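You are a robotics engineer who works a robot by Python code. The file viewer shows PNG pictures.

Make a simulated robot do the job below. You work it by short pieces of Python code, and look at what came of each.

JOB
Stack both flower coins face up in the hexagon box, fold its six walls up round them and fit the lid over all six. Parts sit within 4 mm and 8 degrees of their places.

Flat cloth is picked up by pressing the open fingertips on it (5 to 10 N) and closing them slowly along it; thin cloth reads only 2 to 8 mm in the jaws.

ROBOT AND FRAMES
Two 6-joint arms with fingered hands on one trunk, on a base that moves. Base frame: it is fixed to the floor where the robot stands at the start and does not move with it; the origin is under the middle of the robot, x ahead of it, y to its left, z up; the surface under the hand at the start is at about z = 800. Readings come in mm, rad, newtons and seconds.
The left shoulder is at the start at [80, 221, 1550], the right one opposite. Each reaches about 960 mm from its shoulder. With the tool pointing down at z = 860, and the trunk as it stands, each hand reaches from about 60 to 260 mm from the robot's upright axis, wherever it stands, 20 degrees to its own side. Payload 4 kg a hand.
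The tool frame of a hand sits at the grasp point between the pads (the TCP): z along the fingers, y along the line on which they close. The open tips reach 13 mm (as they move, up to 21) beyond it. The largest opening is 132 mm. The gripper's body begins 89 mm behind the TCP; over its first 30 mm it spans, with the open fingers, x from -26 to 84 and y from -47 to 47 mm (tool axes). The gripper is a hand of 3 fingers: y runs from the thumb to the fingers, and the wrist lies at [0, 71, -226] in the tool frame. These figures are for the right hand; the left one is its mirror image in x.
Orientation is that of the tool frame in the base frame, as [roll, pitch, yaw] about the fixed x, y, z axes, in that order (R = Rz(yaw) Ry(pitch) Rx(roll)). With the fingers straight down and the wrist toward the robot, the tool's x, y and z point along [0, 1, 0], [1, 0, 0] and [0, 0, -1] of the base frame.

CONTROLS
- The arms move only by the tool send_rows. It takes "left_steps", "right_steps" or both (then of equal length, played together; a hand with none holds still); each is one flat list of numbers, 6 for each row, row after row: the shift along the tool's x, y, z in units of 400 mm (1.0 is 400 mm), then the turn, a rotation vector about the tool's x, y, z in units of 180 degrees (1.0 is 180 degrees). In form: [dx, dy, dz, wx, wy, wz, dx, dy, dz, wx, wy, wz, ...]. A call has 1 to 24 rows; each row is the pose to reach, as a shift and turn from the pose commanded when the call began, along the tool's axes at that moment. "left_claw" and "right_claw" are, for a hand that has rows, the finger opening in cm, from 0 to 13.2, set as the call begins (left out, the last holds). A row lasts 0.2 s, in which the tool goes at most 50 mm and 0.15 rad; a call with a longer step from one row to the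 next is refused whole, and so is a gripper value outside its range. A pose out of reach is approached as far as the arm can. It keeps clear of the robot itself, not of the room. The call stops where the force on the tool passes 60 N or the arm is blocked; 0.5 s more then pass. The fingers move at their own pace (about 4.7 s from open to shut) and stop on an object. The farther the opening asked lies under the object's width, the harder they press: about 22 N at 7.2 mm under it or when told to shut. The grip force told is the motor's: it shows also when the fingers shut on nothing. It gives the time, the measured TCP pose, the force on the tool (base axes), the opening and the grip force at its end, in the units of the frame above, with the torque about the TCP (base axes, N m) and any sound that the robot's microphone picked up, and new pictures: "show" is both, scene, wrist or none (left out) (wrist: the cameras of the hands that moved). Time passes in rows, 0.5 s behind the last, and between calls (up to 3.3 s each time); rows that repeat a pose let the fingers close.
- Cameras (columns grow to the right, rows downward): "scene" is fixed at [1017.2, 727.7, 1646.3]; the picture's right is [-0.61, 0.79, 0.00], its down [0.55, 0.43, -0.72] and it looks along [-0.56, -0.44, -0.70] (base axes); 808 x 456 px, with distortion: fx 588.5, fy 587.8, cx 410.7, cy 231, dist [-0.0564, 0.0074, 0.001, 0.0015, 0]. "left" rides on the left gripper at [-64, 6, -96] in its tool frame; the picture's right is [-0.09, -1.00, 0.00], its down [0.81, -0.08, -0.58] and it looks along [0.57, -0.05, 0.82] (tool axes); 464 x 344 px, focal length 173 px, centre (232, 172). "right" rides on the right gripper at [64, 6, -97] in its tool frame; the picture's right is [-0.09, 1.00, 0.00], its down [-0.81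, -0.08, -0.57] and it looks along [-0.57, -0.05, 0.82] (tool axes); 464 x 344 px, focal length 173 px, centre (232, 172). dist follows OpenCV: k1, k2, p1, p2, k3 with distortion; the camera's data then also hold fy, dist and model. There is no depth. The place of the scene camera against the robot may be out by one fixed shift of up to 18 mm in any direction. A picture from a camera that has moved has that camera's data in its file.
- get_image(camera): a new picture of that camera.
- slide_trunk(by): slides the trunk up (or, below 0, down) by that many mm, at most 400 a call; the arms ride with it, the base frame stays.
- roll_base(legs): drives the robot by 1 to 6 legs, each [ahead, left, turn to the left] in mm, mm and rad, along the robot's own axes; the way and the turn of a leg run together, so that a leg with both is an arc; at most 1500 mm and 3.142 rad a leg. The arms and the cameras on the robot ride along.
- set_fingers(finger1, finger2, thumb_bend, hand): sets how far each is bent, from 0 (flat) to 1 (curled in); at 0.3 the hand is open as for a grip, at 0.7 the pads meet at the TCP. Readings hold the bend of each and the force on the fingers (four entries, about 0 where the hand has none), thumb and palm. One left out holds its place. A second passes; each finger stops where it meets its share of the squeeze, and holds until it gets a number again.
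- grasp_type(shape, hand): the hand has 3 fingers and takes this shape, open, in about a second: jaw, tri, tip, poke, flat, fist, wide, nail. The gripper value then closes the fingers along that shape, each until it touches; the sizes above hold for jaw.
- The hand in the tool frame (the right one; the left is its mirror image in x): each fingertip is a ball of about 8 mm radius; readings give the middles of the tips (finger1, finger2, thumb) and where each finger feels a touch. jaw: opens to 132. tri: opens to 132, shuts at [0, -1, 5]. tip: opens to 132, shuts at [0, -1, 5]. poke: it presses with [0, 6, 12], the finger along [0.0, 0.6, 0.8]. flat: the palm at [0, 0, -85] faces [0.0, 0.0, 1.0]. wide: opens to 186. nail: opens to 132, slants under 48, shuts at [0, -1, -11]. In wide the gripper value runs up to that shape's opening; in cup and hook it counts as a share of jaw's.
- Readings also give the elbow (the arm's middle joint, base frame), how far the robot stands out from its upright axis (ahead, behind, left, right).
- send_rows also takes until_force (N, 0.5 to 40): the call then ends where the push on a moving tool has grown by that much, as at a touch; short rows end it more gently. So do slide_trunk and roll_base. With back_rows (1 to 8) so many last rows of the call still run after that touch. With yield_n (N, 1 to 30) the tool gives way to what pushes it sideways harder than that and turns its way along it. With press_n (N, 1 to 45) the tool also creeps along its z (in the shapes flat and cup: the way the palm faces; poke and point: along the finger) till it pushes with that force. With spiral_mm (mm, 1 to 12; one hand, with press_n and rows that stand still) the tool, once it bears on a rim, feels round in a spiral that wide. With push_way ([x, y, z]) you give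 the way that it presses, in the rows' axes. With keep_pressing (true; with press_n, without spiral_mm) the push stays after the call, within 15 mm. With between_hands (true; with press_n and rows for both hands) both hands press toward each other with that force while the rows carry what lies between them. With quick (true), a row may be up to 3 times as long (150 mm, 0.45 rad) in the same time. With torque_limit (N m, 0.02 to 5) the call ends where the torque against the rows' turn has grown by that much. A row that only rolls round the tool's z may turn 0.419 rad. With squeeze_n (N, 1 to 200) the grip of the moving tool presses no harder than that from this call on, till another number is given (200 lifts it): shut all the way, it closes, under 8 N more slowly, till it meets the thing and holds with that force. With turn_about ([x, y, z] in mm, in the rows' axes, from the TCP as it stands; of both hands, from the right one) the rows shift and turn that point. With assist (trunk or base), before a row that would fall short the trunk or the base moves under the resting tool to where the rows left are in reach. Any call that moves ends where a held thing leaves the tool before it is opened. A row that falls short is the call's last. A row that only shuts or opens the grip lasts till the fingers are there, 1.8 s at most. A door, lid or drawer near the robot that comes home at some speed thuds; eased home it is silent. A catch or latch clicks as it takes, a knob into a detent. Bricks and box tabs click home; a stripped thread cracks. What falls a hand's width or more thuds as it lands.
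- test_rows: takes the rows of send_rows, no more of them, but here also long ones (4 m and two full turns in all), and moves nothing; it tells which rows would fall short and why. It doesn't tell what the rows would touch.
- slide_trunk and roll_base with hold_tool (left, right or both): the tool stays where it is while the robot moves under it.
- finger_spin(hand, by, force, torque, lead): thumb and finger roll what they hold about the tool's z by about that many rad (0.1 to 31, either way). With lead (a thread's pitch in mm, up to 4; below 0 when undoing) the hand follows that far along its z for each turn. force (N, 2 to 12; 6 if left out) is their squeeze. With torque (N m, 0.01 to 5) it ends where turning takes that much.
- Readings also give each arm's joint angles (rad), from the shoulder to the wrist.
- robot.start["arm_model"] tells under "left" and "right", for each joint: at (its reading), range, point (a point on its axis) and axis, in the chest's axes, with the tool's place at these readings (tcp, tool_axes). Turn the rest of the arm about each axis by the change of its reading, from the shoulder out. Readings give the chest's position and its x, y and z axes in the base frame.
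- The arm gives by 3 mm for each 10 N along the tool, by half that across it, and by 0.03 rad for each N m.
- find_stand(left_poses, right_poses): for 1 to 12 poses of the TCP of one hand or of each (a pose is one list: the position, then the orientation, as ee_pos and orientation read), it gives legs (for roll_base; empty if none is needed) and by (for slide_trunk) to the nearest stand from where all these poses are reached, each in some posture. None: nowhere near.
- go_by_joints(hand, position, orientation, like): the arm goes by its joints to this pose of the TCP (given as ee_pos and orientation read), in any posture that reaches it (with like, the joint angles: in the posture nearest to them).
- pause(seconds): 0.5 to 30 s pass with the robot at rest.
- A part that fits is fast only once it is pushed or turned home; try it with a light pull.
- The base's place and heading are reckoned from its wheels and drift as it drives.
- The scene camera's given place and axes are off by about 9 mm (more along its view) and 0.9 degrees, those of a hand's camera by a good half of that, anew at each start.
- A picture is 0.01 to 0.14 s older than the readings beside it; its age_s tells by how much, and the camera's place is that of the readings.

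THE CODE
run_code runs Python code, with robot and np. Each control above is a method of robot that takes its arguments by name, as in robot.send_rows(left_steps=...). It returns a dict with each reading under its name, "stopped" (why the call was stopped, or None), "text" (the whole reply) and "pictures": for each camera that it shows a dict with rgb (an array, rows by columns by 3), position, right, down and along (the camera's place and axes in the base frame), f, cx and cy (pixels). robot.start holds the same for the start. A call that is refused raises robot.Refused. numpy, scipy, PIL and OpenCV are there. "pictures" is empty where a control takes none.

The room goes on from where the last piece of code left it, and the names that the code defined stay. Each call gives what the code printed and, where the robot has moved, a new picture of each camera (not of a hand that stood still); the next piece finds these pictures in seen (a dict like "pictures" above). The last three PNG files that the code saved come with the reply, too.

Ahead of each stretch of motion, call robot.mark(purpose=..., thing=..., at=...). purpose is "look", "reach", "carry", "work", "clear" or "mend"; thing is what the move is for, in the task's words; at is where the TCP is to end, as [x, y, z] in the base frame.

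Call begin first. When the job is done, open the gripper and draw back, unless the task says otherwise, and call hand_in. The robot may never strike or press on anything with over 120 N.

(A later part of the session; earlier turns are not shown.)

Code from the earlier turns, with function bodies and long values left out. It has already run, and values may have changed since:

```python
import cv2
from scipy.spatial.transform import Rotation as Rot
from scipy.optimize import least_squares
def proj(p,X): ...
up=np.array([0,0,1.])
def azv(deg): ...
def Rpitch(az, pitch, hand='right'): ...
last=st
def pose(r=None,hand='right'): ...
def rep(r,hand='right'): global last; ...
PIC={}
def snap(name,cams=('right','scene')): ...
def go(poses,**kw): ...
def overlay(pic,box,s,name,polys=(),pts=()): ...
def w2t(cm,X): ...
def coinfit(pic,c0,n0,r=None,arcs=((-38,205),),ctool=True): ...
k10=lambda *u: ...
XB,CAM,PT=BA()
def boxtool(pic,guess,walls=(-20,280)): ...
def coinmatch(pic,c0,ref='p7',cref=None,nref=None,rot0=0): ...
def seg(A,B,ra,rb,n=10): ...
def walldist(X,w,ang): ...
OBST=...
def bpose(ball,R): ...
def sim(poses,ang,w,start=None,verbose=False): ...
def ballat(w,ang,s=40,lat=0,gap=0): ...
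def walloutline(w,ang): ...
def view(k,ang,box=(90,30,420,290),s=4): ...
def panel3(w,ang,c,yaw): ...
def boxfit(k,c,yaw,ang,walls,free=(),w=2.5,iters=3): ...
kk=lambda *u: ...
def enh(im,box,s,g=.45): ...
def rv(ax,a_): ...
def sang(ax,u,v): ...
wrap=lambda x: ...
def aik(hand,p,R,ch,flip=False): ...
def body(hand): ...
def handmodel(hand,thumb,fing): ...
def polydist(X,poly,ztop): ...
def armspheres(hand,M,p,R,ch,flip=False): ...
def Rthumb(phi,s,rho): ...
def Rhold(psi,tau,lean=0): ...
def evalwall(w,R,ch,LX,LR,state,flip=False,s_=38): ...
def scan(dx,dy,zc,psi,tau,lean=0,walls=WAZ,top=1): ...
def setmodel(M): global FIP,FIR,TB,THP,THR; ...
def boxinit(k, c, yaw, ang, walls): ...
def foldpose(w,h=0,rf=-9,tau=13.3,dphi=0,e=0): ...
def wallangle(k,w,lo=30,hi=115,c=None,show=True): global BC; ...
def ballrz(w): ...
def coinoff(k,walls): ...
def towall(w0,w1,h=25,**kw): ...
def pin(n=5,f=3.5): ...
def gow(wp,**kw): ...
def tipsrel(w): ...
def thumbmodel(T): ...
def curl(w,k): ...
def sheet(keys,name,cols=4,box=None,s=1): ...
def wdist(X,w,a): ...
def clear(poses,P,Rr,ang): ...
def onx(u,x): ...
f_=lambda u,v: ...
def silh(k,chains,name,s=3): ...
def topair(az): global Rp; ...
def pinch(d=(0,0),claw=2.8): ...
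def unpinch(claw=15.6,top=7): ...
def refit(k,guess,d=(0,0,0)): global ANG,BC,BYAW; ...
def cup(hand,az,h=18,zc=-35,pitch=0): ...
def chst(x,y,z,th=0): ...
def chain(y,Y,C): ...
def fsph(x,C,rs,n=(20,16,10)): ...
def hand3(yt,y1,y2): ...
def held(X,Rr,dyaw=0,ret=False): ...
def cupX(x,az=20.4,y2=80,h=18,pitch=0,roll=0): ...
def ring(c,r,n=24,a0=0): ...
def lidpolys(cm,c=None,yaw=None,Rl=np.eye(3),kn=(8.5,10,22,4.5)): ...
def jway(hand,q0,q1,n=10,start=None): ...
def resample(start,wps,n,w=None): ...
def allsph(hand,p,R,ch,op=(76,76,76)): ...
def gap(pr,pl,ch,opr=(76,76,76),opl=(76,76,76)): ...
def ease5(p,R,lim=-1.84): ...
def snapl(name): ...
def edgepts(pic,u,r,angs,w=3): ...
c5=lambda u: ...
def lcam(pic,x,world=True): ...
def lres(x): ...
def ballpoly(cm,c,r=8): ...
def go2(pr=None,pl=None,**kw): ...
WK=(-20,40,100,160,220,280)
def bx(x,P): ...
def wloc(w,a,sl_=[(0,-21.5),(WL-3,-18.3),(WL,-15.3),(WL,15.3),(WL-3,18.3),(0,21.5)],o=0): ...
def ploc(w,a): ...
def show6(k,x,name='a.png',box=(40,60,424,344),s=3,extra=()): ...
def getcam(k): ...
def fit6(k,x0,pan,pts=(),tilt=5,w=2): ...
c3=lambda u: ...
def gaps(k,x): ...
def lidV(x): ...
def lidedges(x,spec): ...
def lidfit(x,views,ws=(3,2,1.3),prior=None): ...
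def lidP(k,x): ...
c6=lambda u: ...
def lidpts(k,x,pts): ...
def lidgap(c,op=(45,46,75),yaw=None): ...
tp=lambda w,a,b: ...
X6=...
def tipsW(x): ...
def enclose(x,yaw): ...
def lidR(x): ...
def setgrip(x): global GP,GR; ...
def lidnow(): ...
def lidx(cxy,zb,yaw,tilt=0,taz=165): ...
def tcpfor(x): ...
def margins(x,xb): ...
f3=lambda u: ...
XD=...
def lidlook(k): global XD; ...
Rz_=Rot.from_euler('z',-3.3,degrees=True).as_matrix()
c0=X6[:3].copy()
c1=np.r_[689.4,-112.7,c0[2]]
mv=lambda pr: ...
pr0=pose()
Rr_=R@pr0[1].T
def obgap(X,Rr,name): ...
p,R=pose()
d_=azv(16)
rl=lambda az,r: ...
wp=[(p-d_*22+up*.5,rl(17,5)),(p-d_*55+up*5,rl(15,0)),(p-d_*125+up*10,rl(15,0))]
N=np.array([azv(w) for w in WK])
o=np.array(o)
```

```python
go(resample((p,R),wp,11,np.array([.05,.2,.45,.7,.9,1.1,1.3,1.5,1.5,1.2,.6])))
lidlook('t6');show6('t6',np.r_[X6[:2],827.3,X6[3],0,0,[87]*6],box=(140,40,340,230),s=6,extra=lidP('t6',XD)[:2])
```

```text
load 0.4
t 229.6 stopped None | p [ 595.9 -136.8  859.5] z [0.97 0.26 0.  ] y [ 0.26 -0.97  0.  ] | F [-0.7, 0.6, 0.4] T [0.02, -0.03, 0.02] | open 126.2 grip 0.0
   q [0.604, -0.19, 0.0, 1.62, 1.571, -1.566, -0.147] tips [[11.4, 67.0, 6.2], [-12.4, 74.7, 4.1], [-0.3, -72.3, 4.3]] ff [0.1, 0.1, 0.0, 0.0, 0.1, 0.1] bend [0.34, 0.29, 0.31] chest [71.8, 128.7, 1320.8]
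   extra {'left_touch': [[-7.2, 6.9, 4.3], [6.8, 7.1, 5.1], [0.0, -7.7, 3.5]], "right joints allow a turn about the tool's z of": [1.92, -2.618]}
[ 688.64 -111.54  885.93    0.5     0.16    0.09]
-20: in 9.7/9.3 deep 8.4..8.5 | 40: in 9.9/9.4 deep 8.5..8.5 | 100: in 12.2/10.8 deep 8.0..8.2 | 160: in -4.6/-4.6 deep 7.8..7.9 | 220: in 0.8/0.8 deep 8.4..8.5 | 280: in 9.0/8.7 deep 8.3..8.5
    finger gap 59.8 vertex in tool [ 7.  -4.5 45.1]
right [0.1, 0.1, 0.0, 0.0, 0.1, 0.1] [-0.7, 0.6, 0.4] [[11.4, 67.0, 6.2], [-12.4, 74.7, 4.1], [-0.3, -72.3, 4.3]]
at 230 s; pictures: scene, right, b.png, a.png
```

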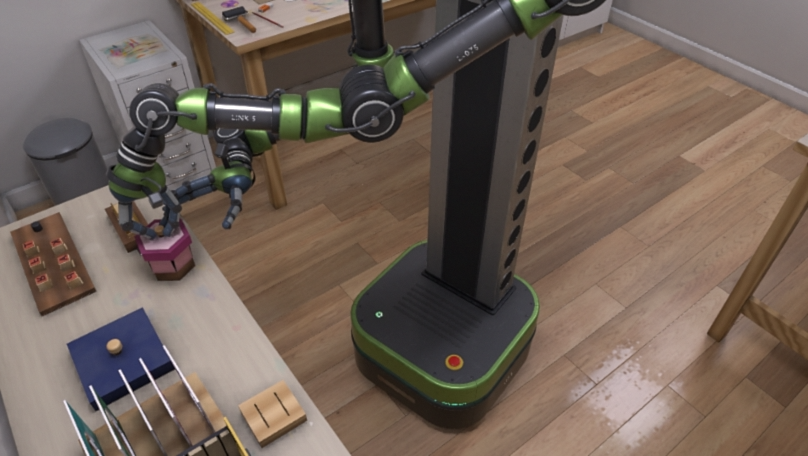

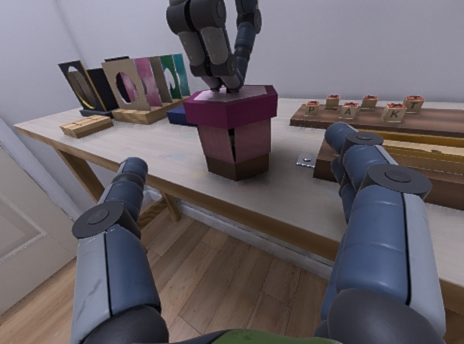

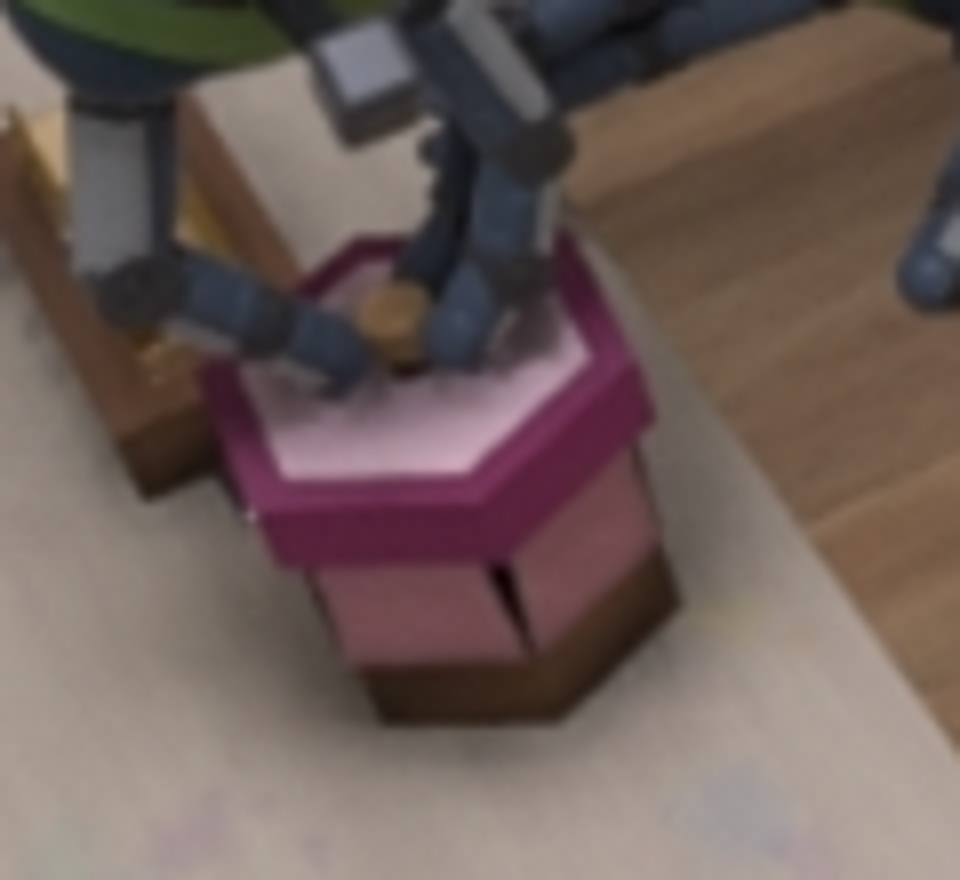

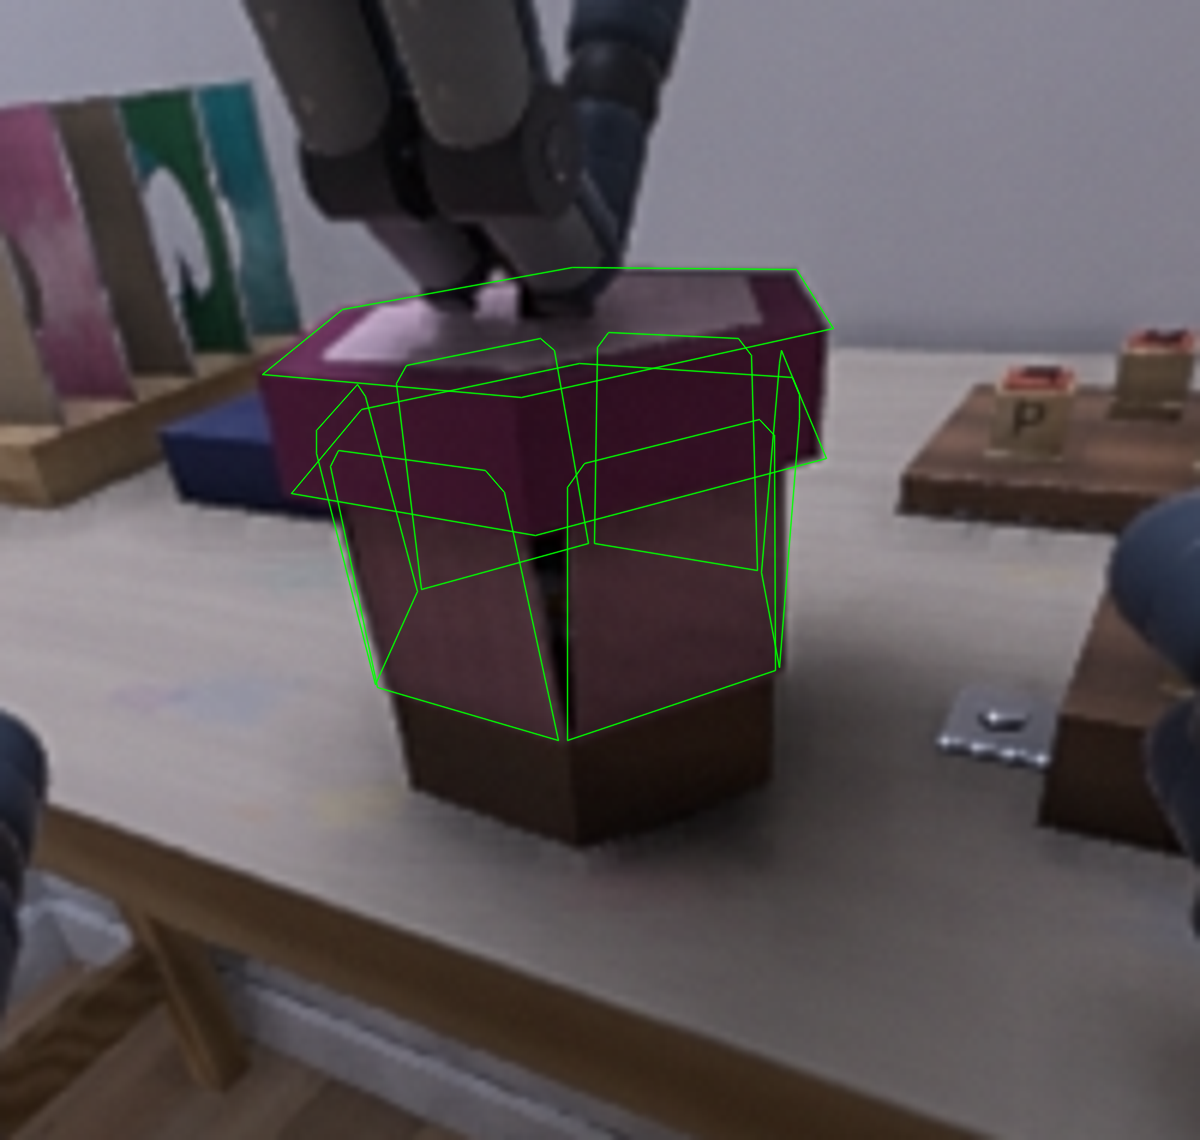

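```python
cR=lambda u:(np.array(u,float)+.5)/6-.5+[140,40];cS=lambda u:(np.array(u,float)+.5)/8-.5+[110,190]
def floorV(x): return ring(np.array([x[0],x[1],826.3]),x[3],6,10+x[2])
def both(k,fr,fs,lr,ls,xl0):
    cr,cs=getcam(k),CAM['s']
    s=least_squares(lambda x:np.concatenate([(proj(cr,floorV(x)[i])[0]-cR(u))/.4 for i,u in fr]+[(proj(cs,floorV(x)[i])[0]-cS(u))/.4 for i,u in fs]),[689,-112,0,45]);print('floor',s.x.round(1),s.fun.std().round(2));xf=s.x
    def f(x):
        V=dict(zip('TBW',lidV(x)));return np.concatenate([(proj(cr,V[a][i])[0]-cR(u))/.4 for a,i,u in lr]+[(proj(cs,V[a][i])[0]-cS(u))/.5 for a,i,u in ls])
    s=least_squares(f,xl0,loss='soft_l1');print('lid',s.x.round(1),s.fun.std().round(2));return xf,s.x
XF,XD=both('t6',[(2,(379,689)),(3,(568,742)),(4,(783,668))],[(0,(357,665)),(1,(531,662)),(2,(664,541))],
 [('T',2,(261,373)),('T',3,(515,397)),('T',4,(829,329)),('B',2,(287,494)),('B',3,(528,533)),('B',4,(820,459))],
 [('T',0,(251,512)),('T',1,(483,506)),('T',2,(637,361)),('T',5,(200,378)),('B',0,(276,570)),('B',1,(492,563)),('B',2,(655,418)),('W',0,(281,477)),('W',1,(470,473)),('W',2,(590,354))],XD)
setgrip(XD);print(GP)
```

```text
floor [ 689.5 -111.9    0.6   44.3] 1.16
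lid [ 689.  -110.8  885.6    0.3    0.1    0.5] 0.85
[ 0.07  1.18 16.33]
at 230 s; pictures: none, as the robot has not moved
```

```python
xe=np.r_[XF[:2],873.5,XF[2],0,0]
robot.mark(purpose='work',thing='the lid, pressed home',at=[float(v) for v in tcpfor(xe)[0]+up*2])
go2(None,resample(pose(hand='left'),[tcpfor(xe)],7,np.array([1,1.5,1.5,1,.7,.6,.5])),until_force=2.5)
def closeup(k):
    global XD
    snap(k);snapl(k);XD=lidnow();print(XD.round(1))
    overlay(PIC[k],(140,40,340,230),6,'a.png',lidP(k,XD)[:2]+[proj(getcam(k),floorV(XF))]);overlay(PIC[k+'_s'],(110,190,230,300),8,'b.png')
closeup('t7')
```

```text
load 0.05
t 231.8 stopped stopped in row 7 (left hand): the force on the tool changed by as much as was asked; the commanded pose now lies on the row's line, as far along as the tool got | p [ 690.5 -112.5  890.8] z [-0.01  0.02 -1.  ] y [-0.97  0.26  0.02] | F [-0.2, -0.8, 1.5] T [-0.02, 0.01, -0.01] | open 10.2 grip 5.2
   q [-0.754, 0.86, 0.0, 0.864, -0.349, -1.131, -2.595] tips [[-12.3, 10.8, 5.3], [12.4, 11.0, 4.5], [-0.2, -14.6, 3.8]] ff [2.3, 2.6, 0.1, 0.1, 4.0, 0.0] bend [0.69, 0.68, 0.66] chest [71.3, 127.8, 1320.7]
   extra {'left_touch': [[-7.1, 5.8, 5.2], [7.2, 6.7, 5.7], [0.2, -7.8, 3.8]], "left joints allow a turn about the tool's z of": [0.349, -0.698], 'stopped in row 7 (left hand)': "the force on the tool changed by as much as was asked; the commanded pose now lies on the row's line, as far along as the tool got"}
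[ 689.1 -112.   874.5    0.2   -0.2    0.3]
at 232 s; pictures: scene, right, left, a.png, b.png
```

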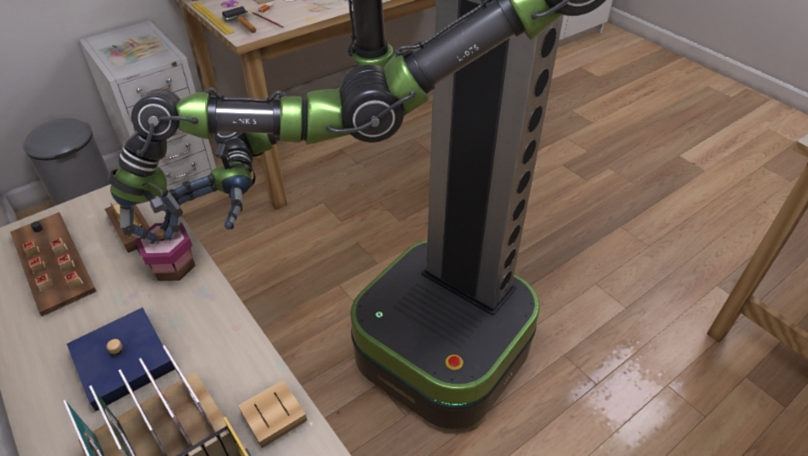

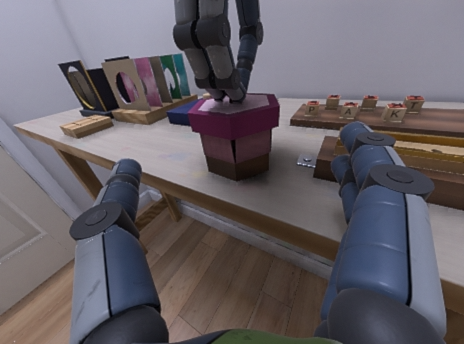

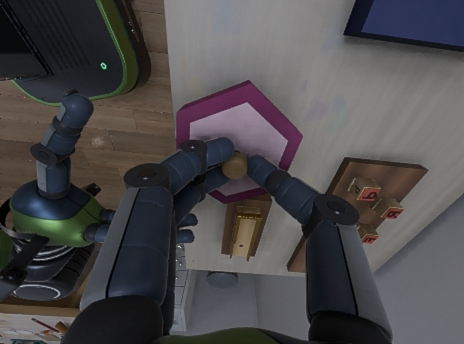

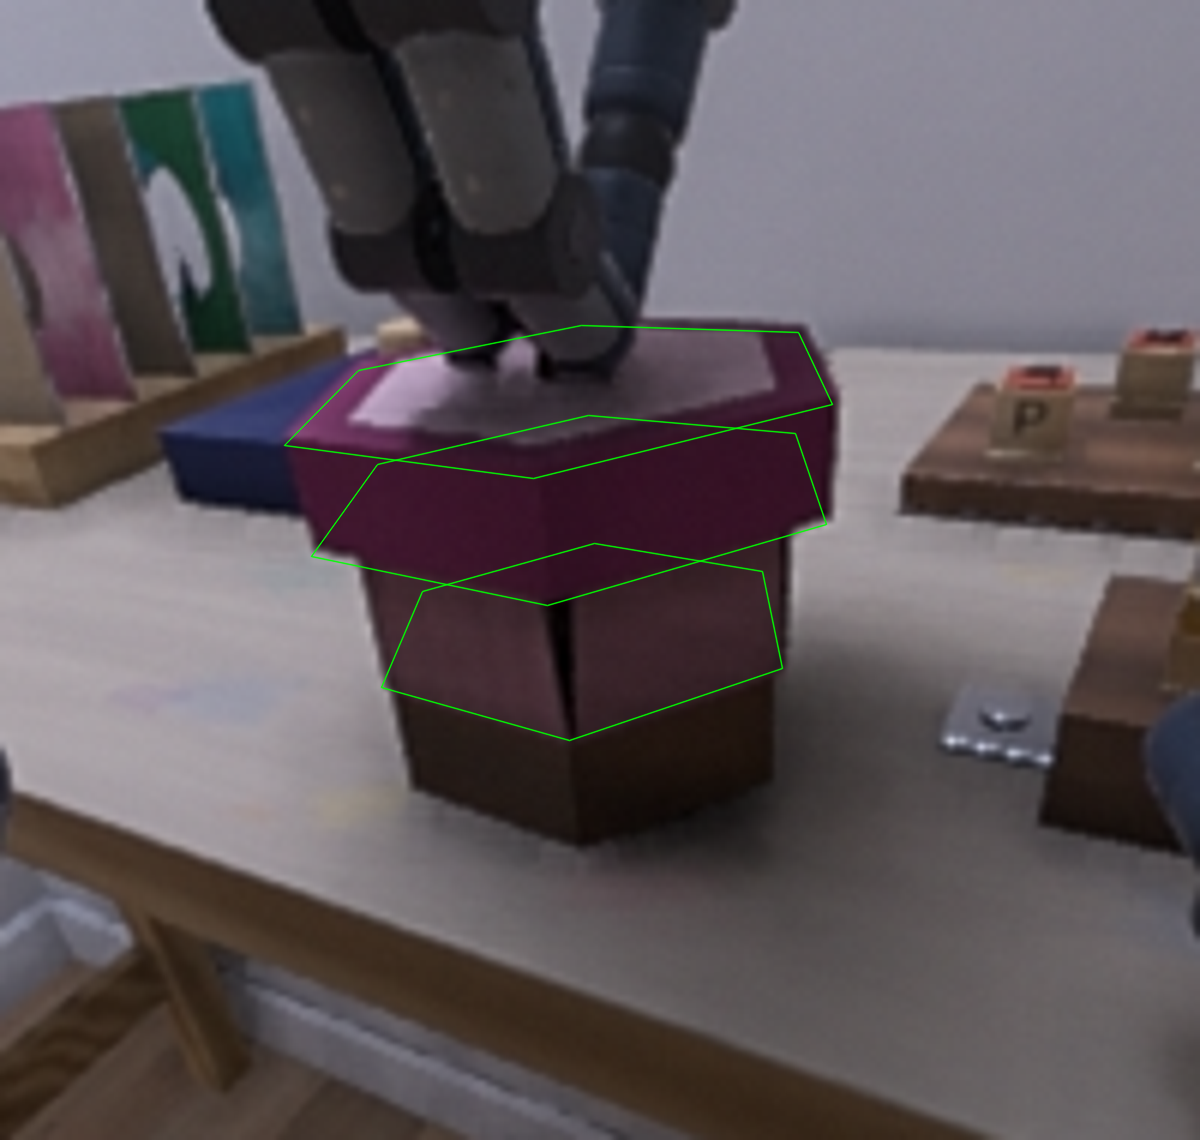

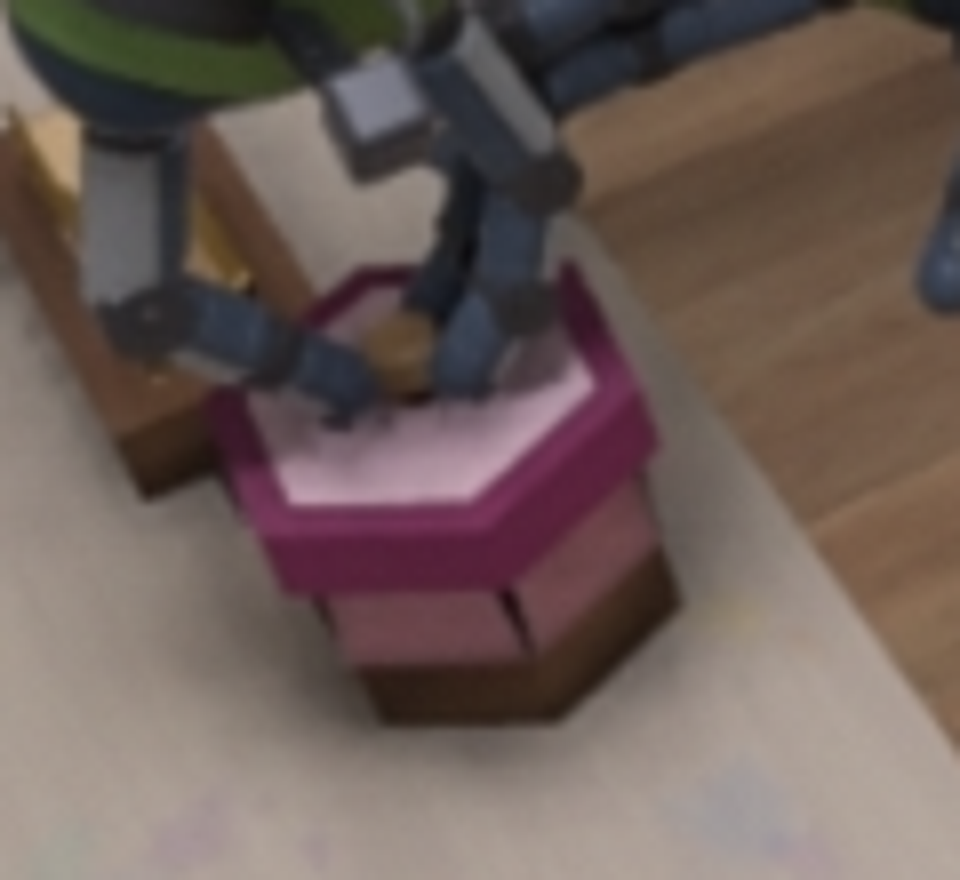

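```python
pl_,Rl_=pose(hand='left')
go2(None,[(pl_,Rl_)]*6,press_n=8,push_way=[float(v) for v in Rl_.T@-up])
print(last['text'].splitlines()[-3:])
closeup('t8')
```

```text
t 233.2 stopped None | p [ 692.1 -112.6  890.6] z [-0.01  0.02 -1.  ] y [-0.97  0.25  0.01] | F [-0.3, -0.4, 7.0] T [0.02, -0.03, 0.01] | open 10.8 grip 6.2
   q [-0.754, 0.86, 0.0, 0.859, -0.351, -1.124, -2.594] tips [[-12.1, 9.8, 4.7], [12.4, 11.0, 4.5], [-0.7, -14.2, 2.5]] ff [4.1, 3.6, 0.0, 0.0, 6.1, 0.1] bend [0.69, 0.68, 0.66] chest [69.0, 128.6, 1320.8]
   extra {'left_mean force': [-0.44, -0.39, 5.26], 'left_touch': [[-6.7, 5.9, 4.6], [6.9, 6.7, 6.4], [0.1, -7.5, 3.5]], 'right_mean force': [0.05, 0.02, -0.07], "left joints allow a turn about the tool's z of": [0.349, -0.698]}
['stands out: [685.0, 290.0, 321.0, 449.0]', 'chest position: [69.0, 128.6, 1320.8]', 'chest axes: [[1.0, -0.0028, -0.0014], [0.0028, 1.0, 0.0012], [0.0014, -0.0012, 1.0]]']
[ 690.8 -112.1  874.3    0.3   -0.3    0.1]
at 233 s; pictures: scene, a.png, b.png
```

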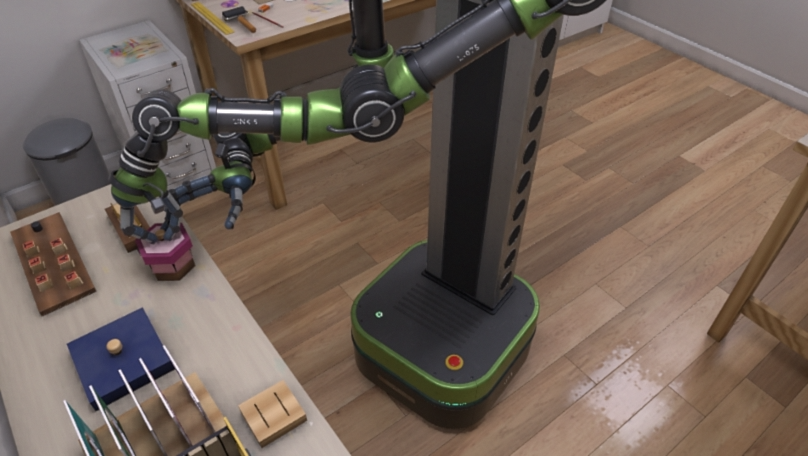

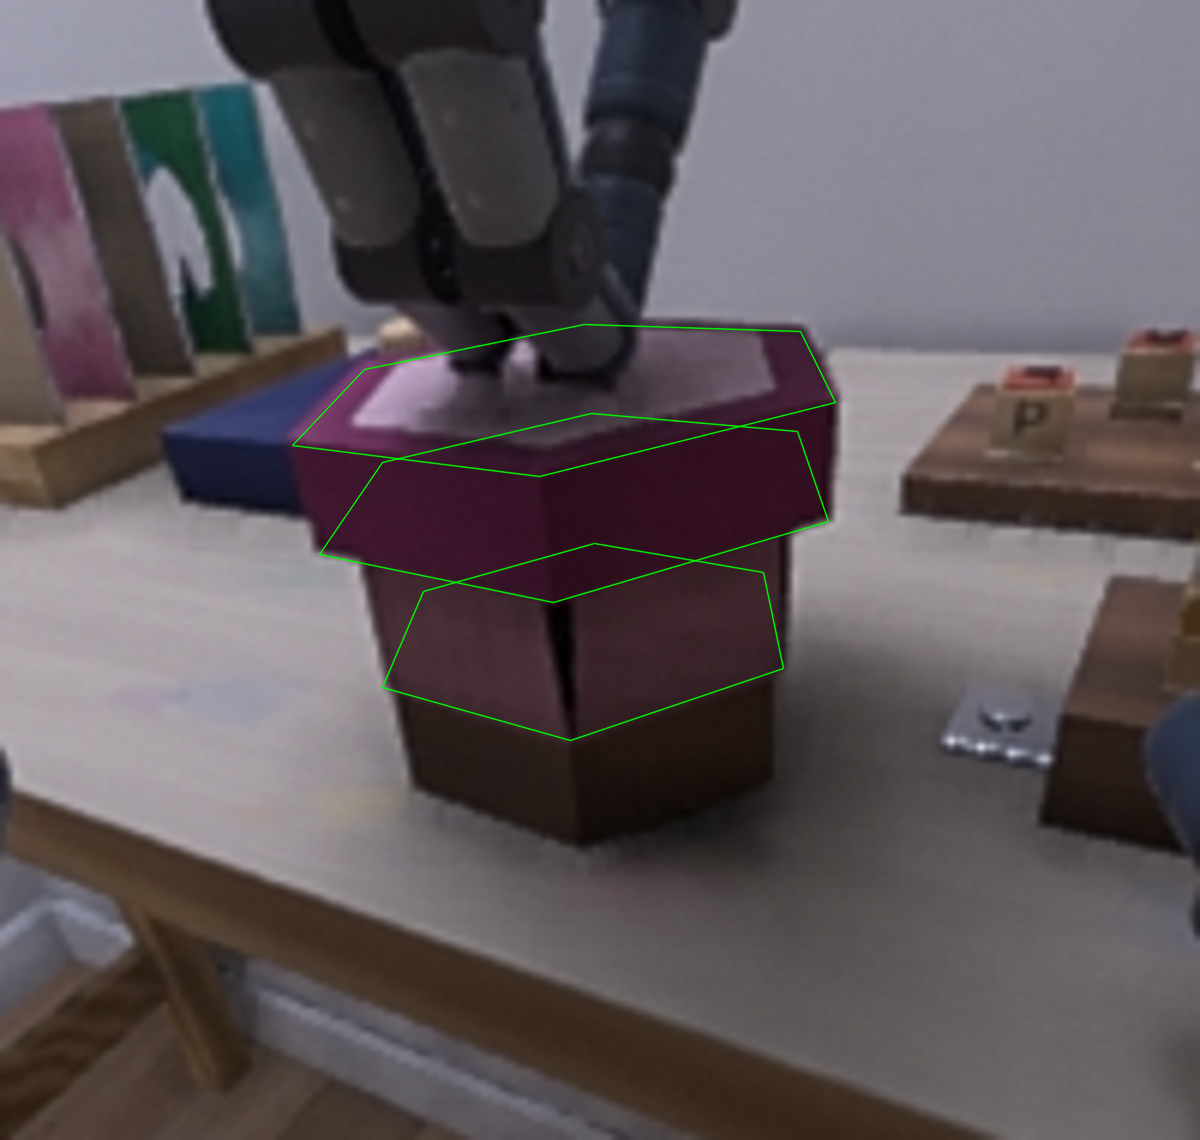

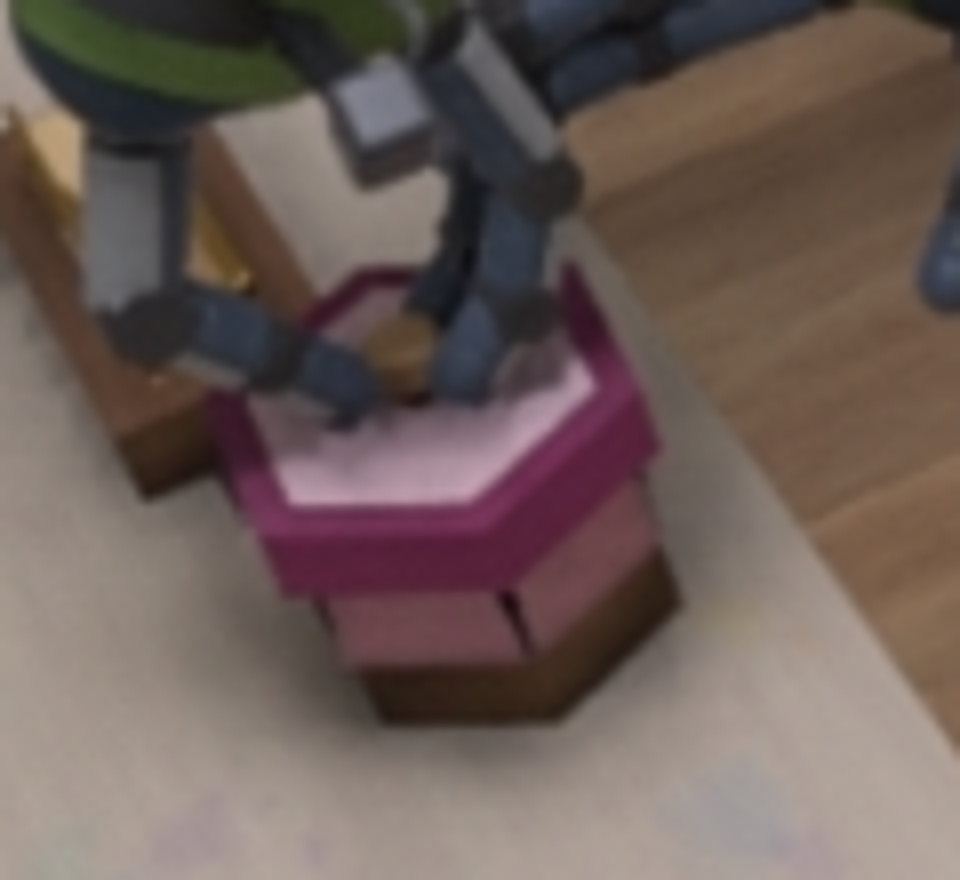

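```python
pl_,Rl_=pose(hand='left')
robot.mark(purpose='work',thing='the lid, light pull to check it',at=[float(v) for v in pl_+up*4])
go2(None,[(pl_+up*h,Rl_) for h in (1,2.5,4,5)])
closeup('t9')
```

```text
t 234.2 stopped None | p [ 690.6 -113.2  890.9] z [-0.01  0.02 -1.  ] y [-0.97  0.25  0.02] | F [0.7, -0.6, 1.0] T [-0.01, 0.0, 0.0] | open 10.7 grip 5.8
   q [-0.754, 0.859, 0.0, 0.867, -0.349, -1.133, -2.597] tips [[-12.1, 9.8, 4.7], [12.4, 11.0, 4.5], [-0.7, -14.2, 2.5]] ff [3.0, 3.6, 0.0, 0.1, 5.6, 0.1] bend [0.69, 0.68, 0.66] chest [71.1, 130.0, 1320.7]
   extra {'left_touch': [[-7.0, 5.7, 4.9], [6.7, 7.0, 6.1], [0.2, -8.0, 3.8]], "left joints allow a turn about the tool's z of": [0.349, -0.698]}
[ 689.2 -112.7  874.6    0.3   -0.2    0.4]
at 234 s; pictures: scene, a.png, b.png
```

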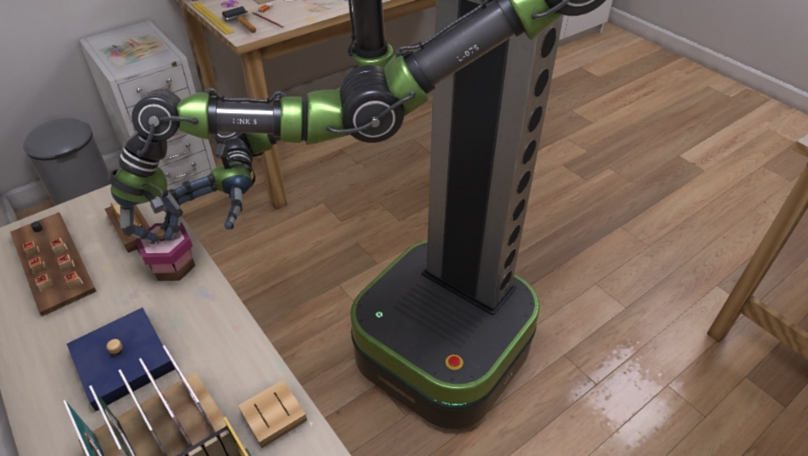

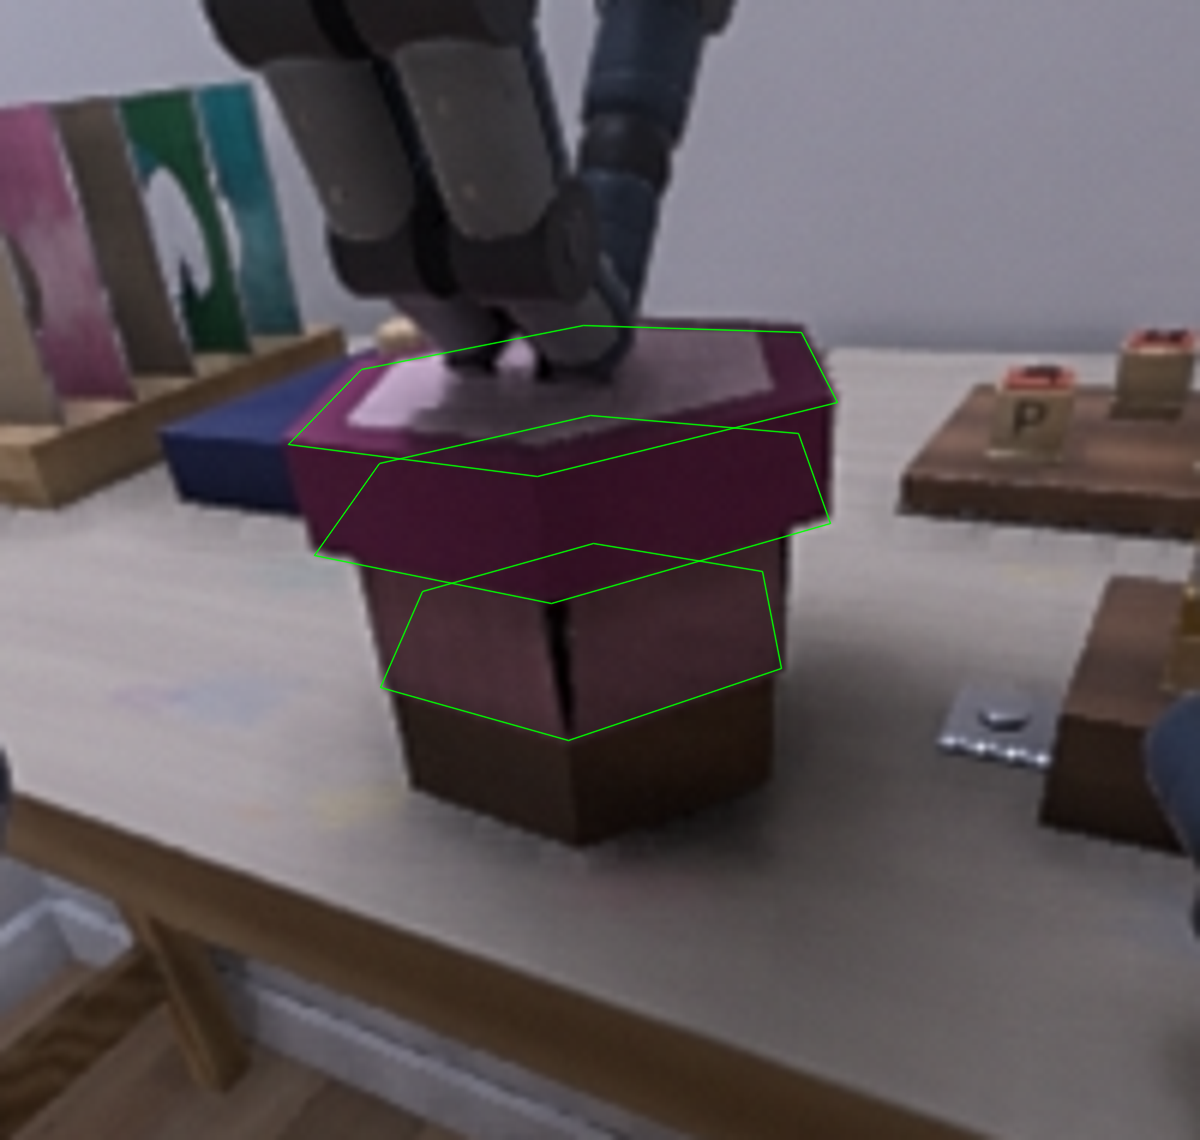

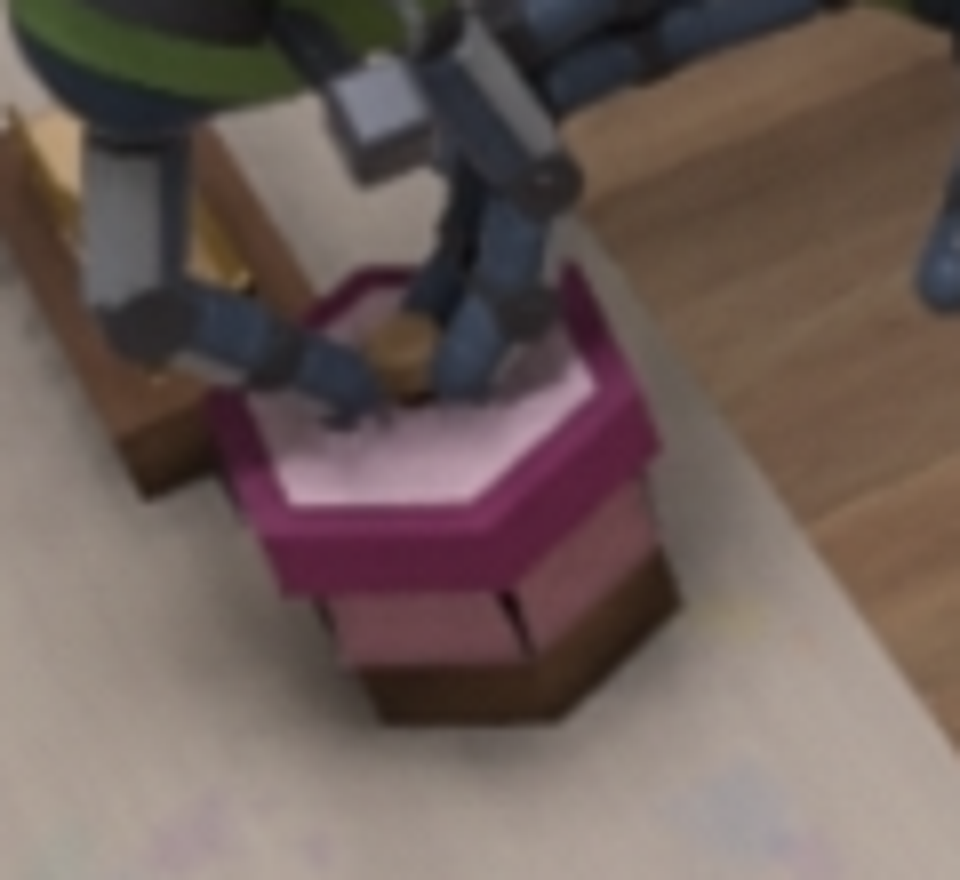

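```python
pl_,Rl_=pose(hand='left');HOME=(pl_.copy(),Rl_.copy())
go2(None,[(pl_+up*h,Rl_) for h in (1,2.5,4)])
closeup('t10')
```

```text
t 235.2 stopped None | p [ 691.5 -113.   895.4] z [-0.01  0.02 -1.  ] y [-0.97  0.25  0.02] | F [0.3, -0.5, -1.3] T [0.02, 0.0, 0.01] | open 10.5 grip 5.8
   q [-0.754, 0.86, 0.0, 0.873, -0.349, -1.14, -2.599] tips [[-12.1, 9.8, 4.7], [12.4, 11.0, 4.5], [-0.7, -14.2, 2.5]] ff [3.0, 3.4, 0.0, 0.1, 5.0, 0.0] bend [0.69, 0.68, 0.66] chest [71.2, 130.0, 1320.8]
   extra {'left_touch': [[-7.2, 6.2, 5.4], [7.0, 7.1, 6.6], [0.1, -7.5, 3.6]], "left joints allow a turn about the tool's z of": [0.349, -0.698]}
[ 690.1 -112.5  879.1    0.3   -0.2    0.4]
at 235 s; pictures: scene, left, a.png, b.png
```

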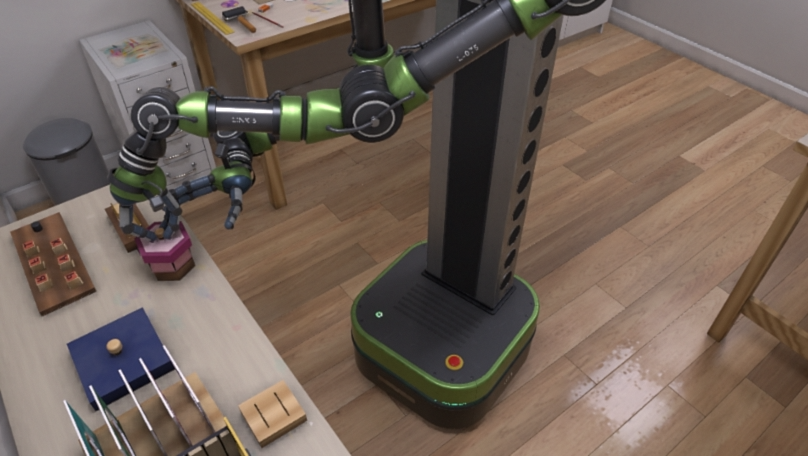

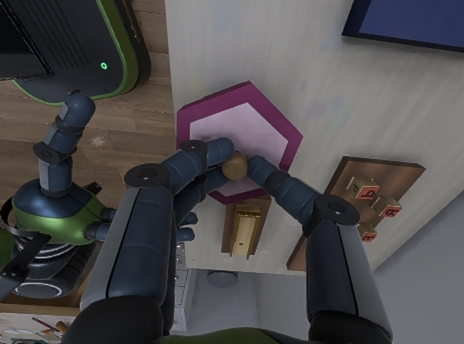

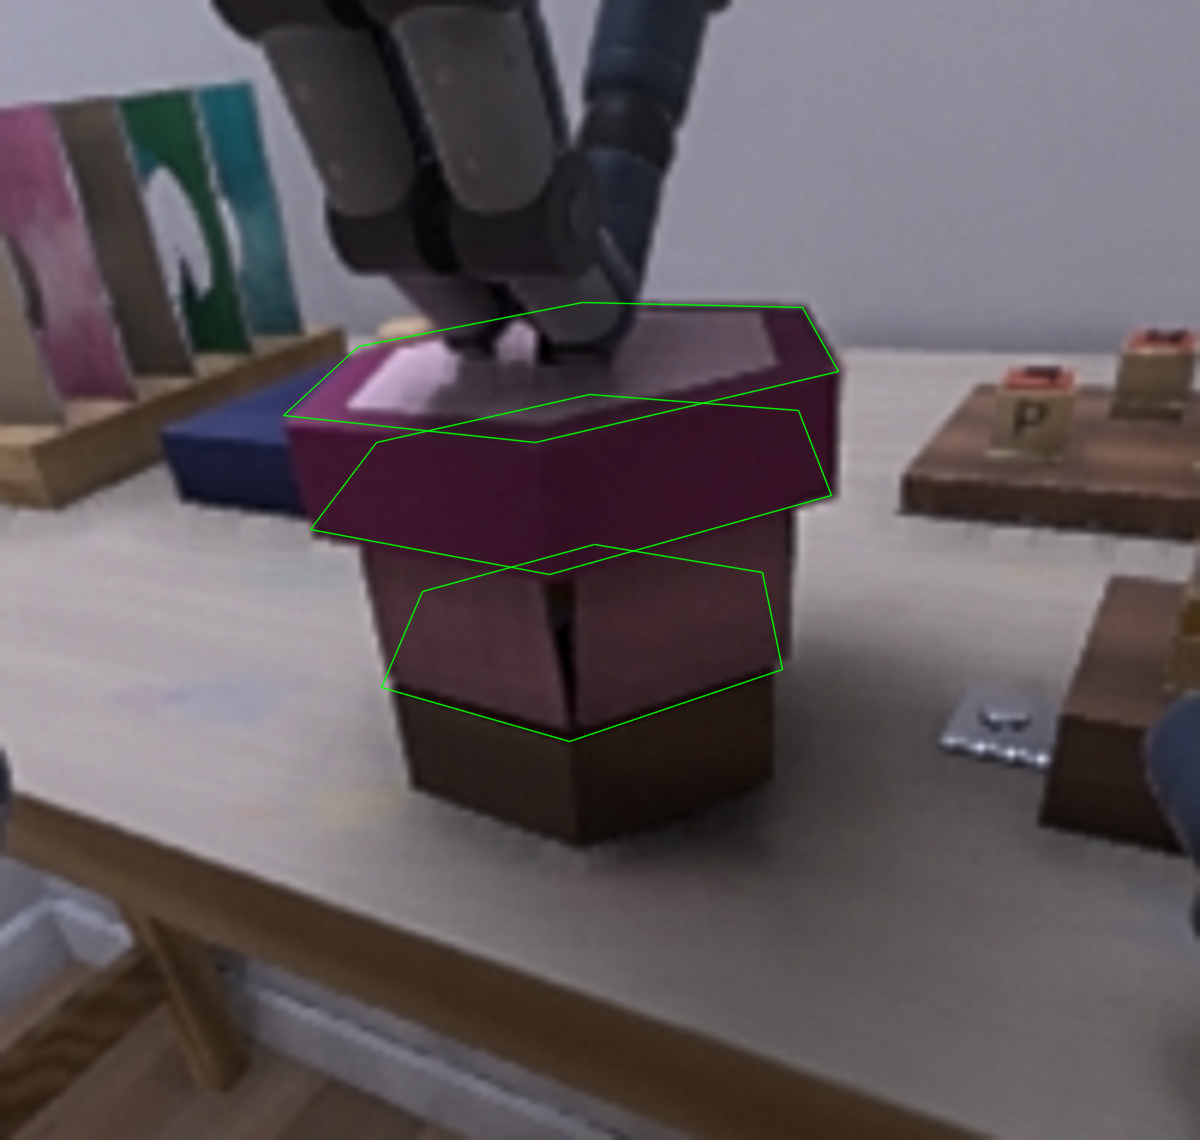

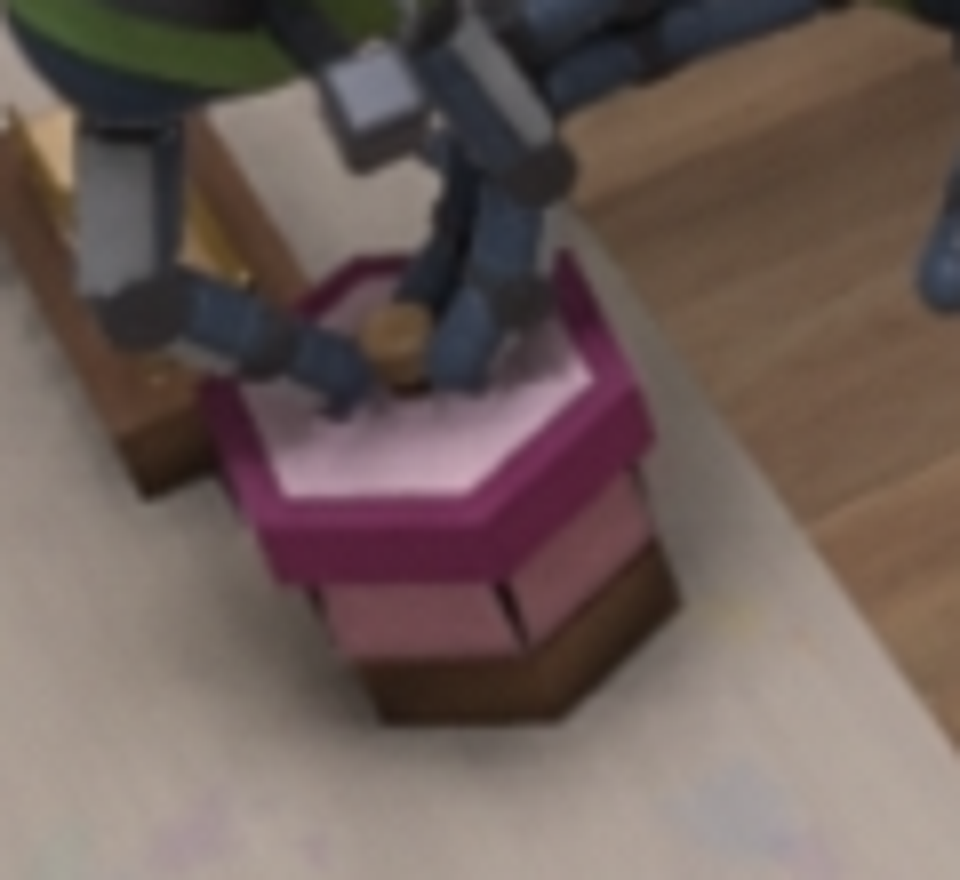

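```python
pl_,Rl_=pose(hand='left')
robot.mark(purpose='work',thing='the lid, pressed home',at=[float(v) for v in HOME[0]])
go2(None,[(pl_+np.array([-.6,0,-1])*[min(h/3,1),0,h],Rl_) for h in (1,2.5,4,5,6,7)],until_force=4)
closeup('t11')
```

```text
t 236.7 stopped None | p [ 690.4 -112.7  891.5] z [-0.01  0.02 -1.  ] y [-0.97  0.26  0.02] | F [-0.3, -0.7, 3.3] T [0.0, 0.03, 0.0] | open 10.5 grip 6.3
   q [-0.754, 0.855, 0.0, 0.869, -0.351, -1.131, -2.595] tips [[-12.1, 9.8, 4.7], [12.4, 11.0, 4.5], [-0.7, -14.2, 2.5]] ff [3.3, 3.6, 0.0, 0.0, 5.5, 0.1] bend [0.69, 0.68, 0.66] chest [70.8, 130.1, 1320.8]
   extra {'left_touch': [[-7.2, 6.2, 5.6], [7.1, 6.8, 5.7], [-0.9, -8.8, 4.5]], "left joints allow a turn about the tool's z of": [0.349, -0.698]}
[ 689.  -112.2  875.2    0.2   -0.2    0.3]
at 237 s; pictures: scene, left, a.png, b.png
```

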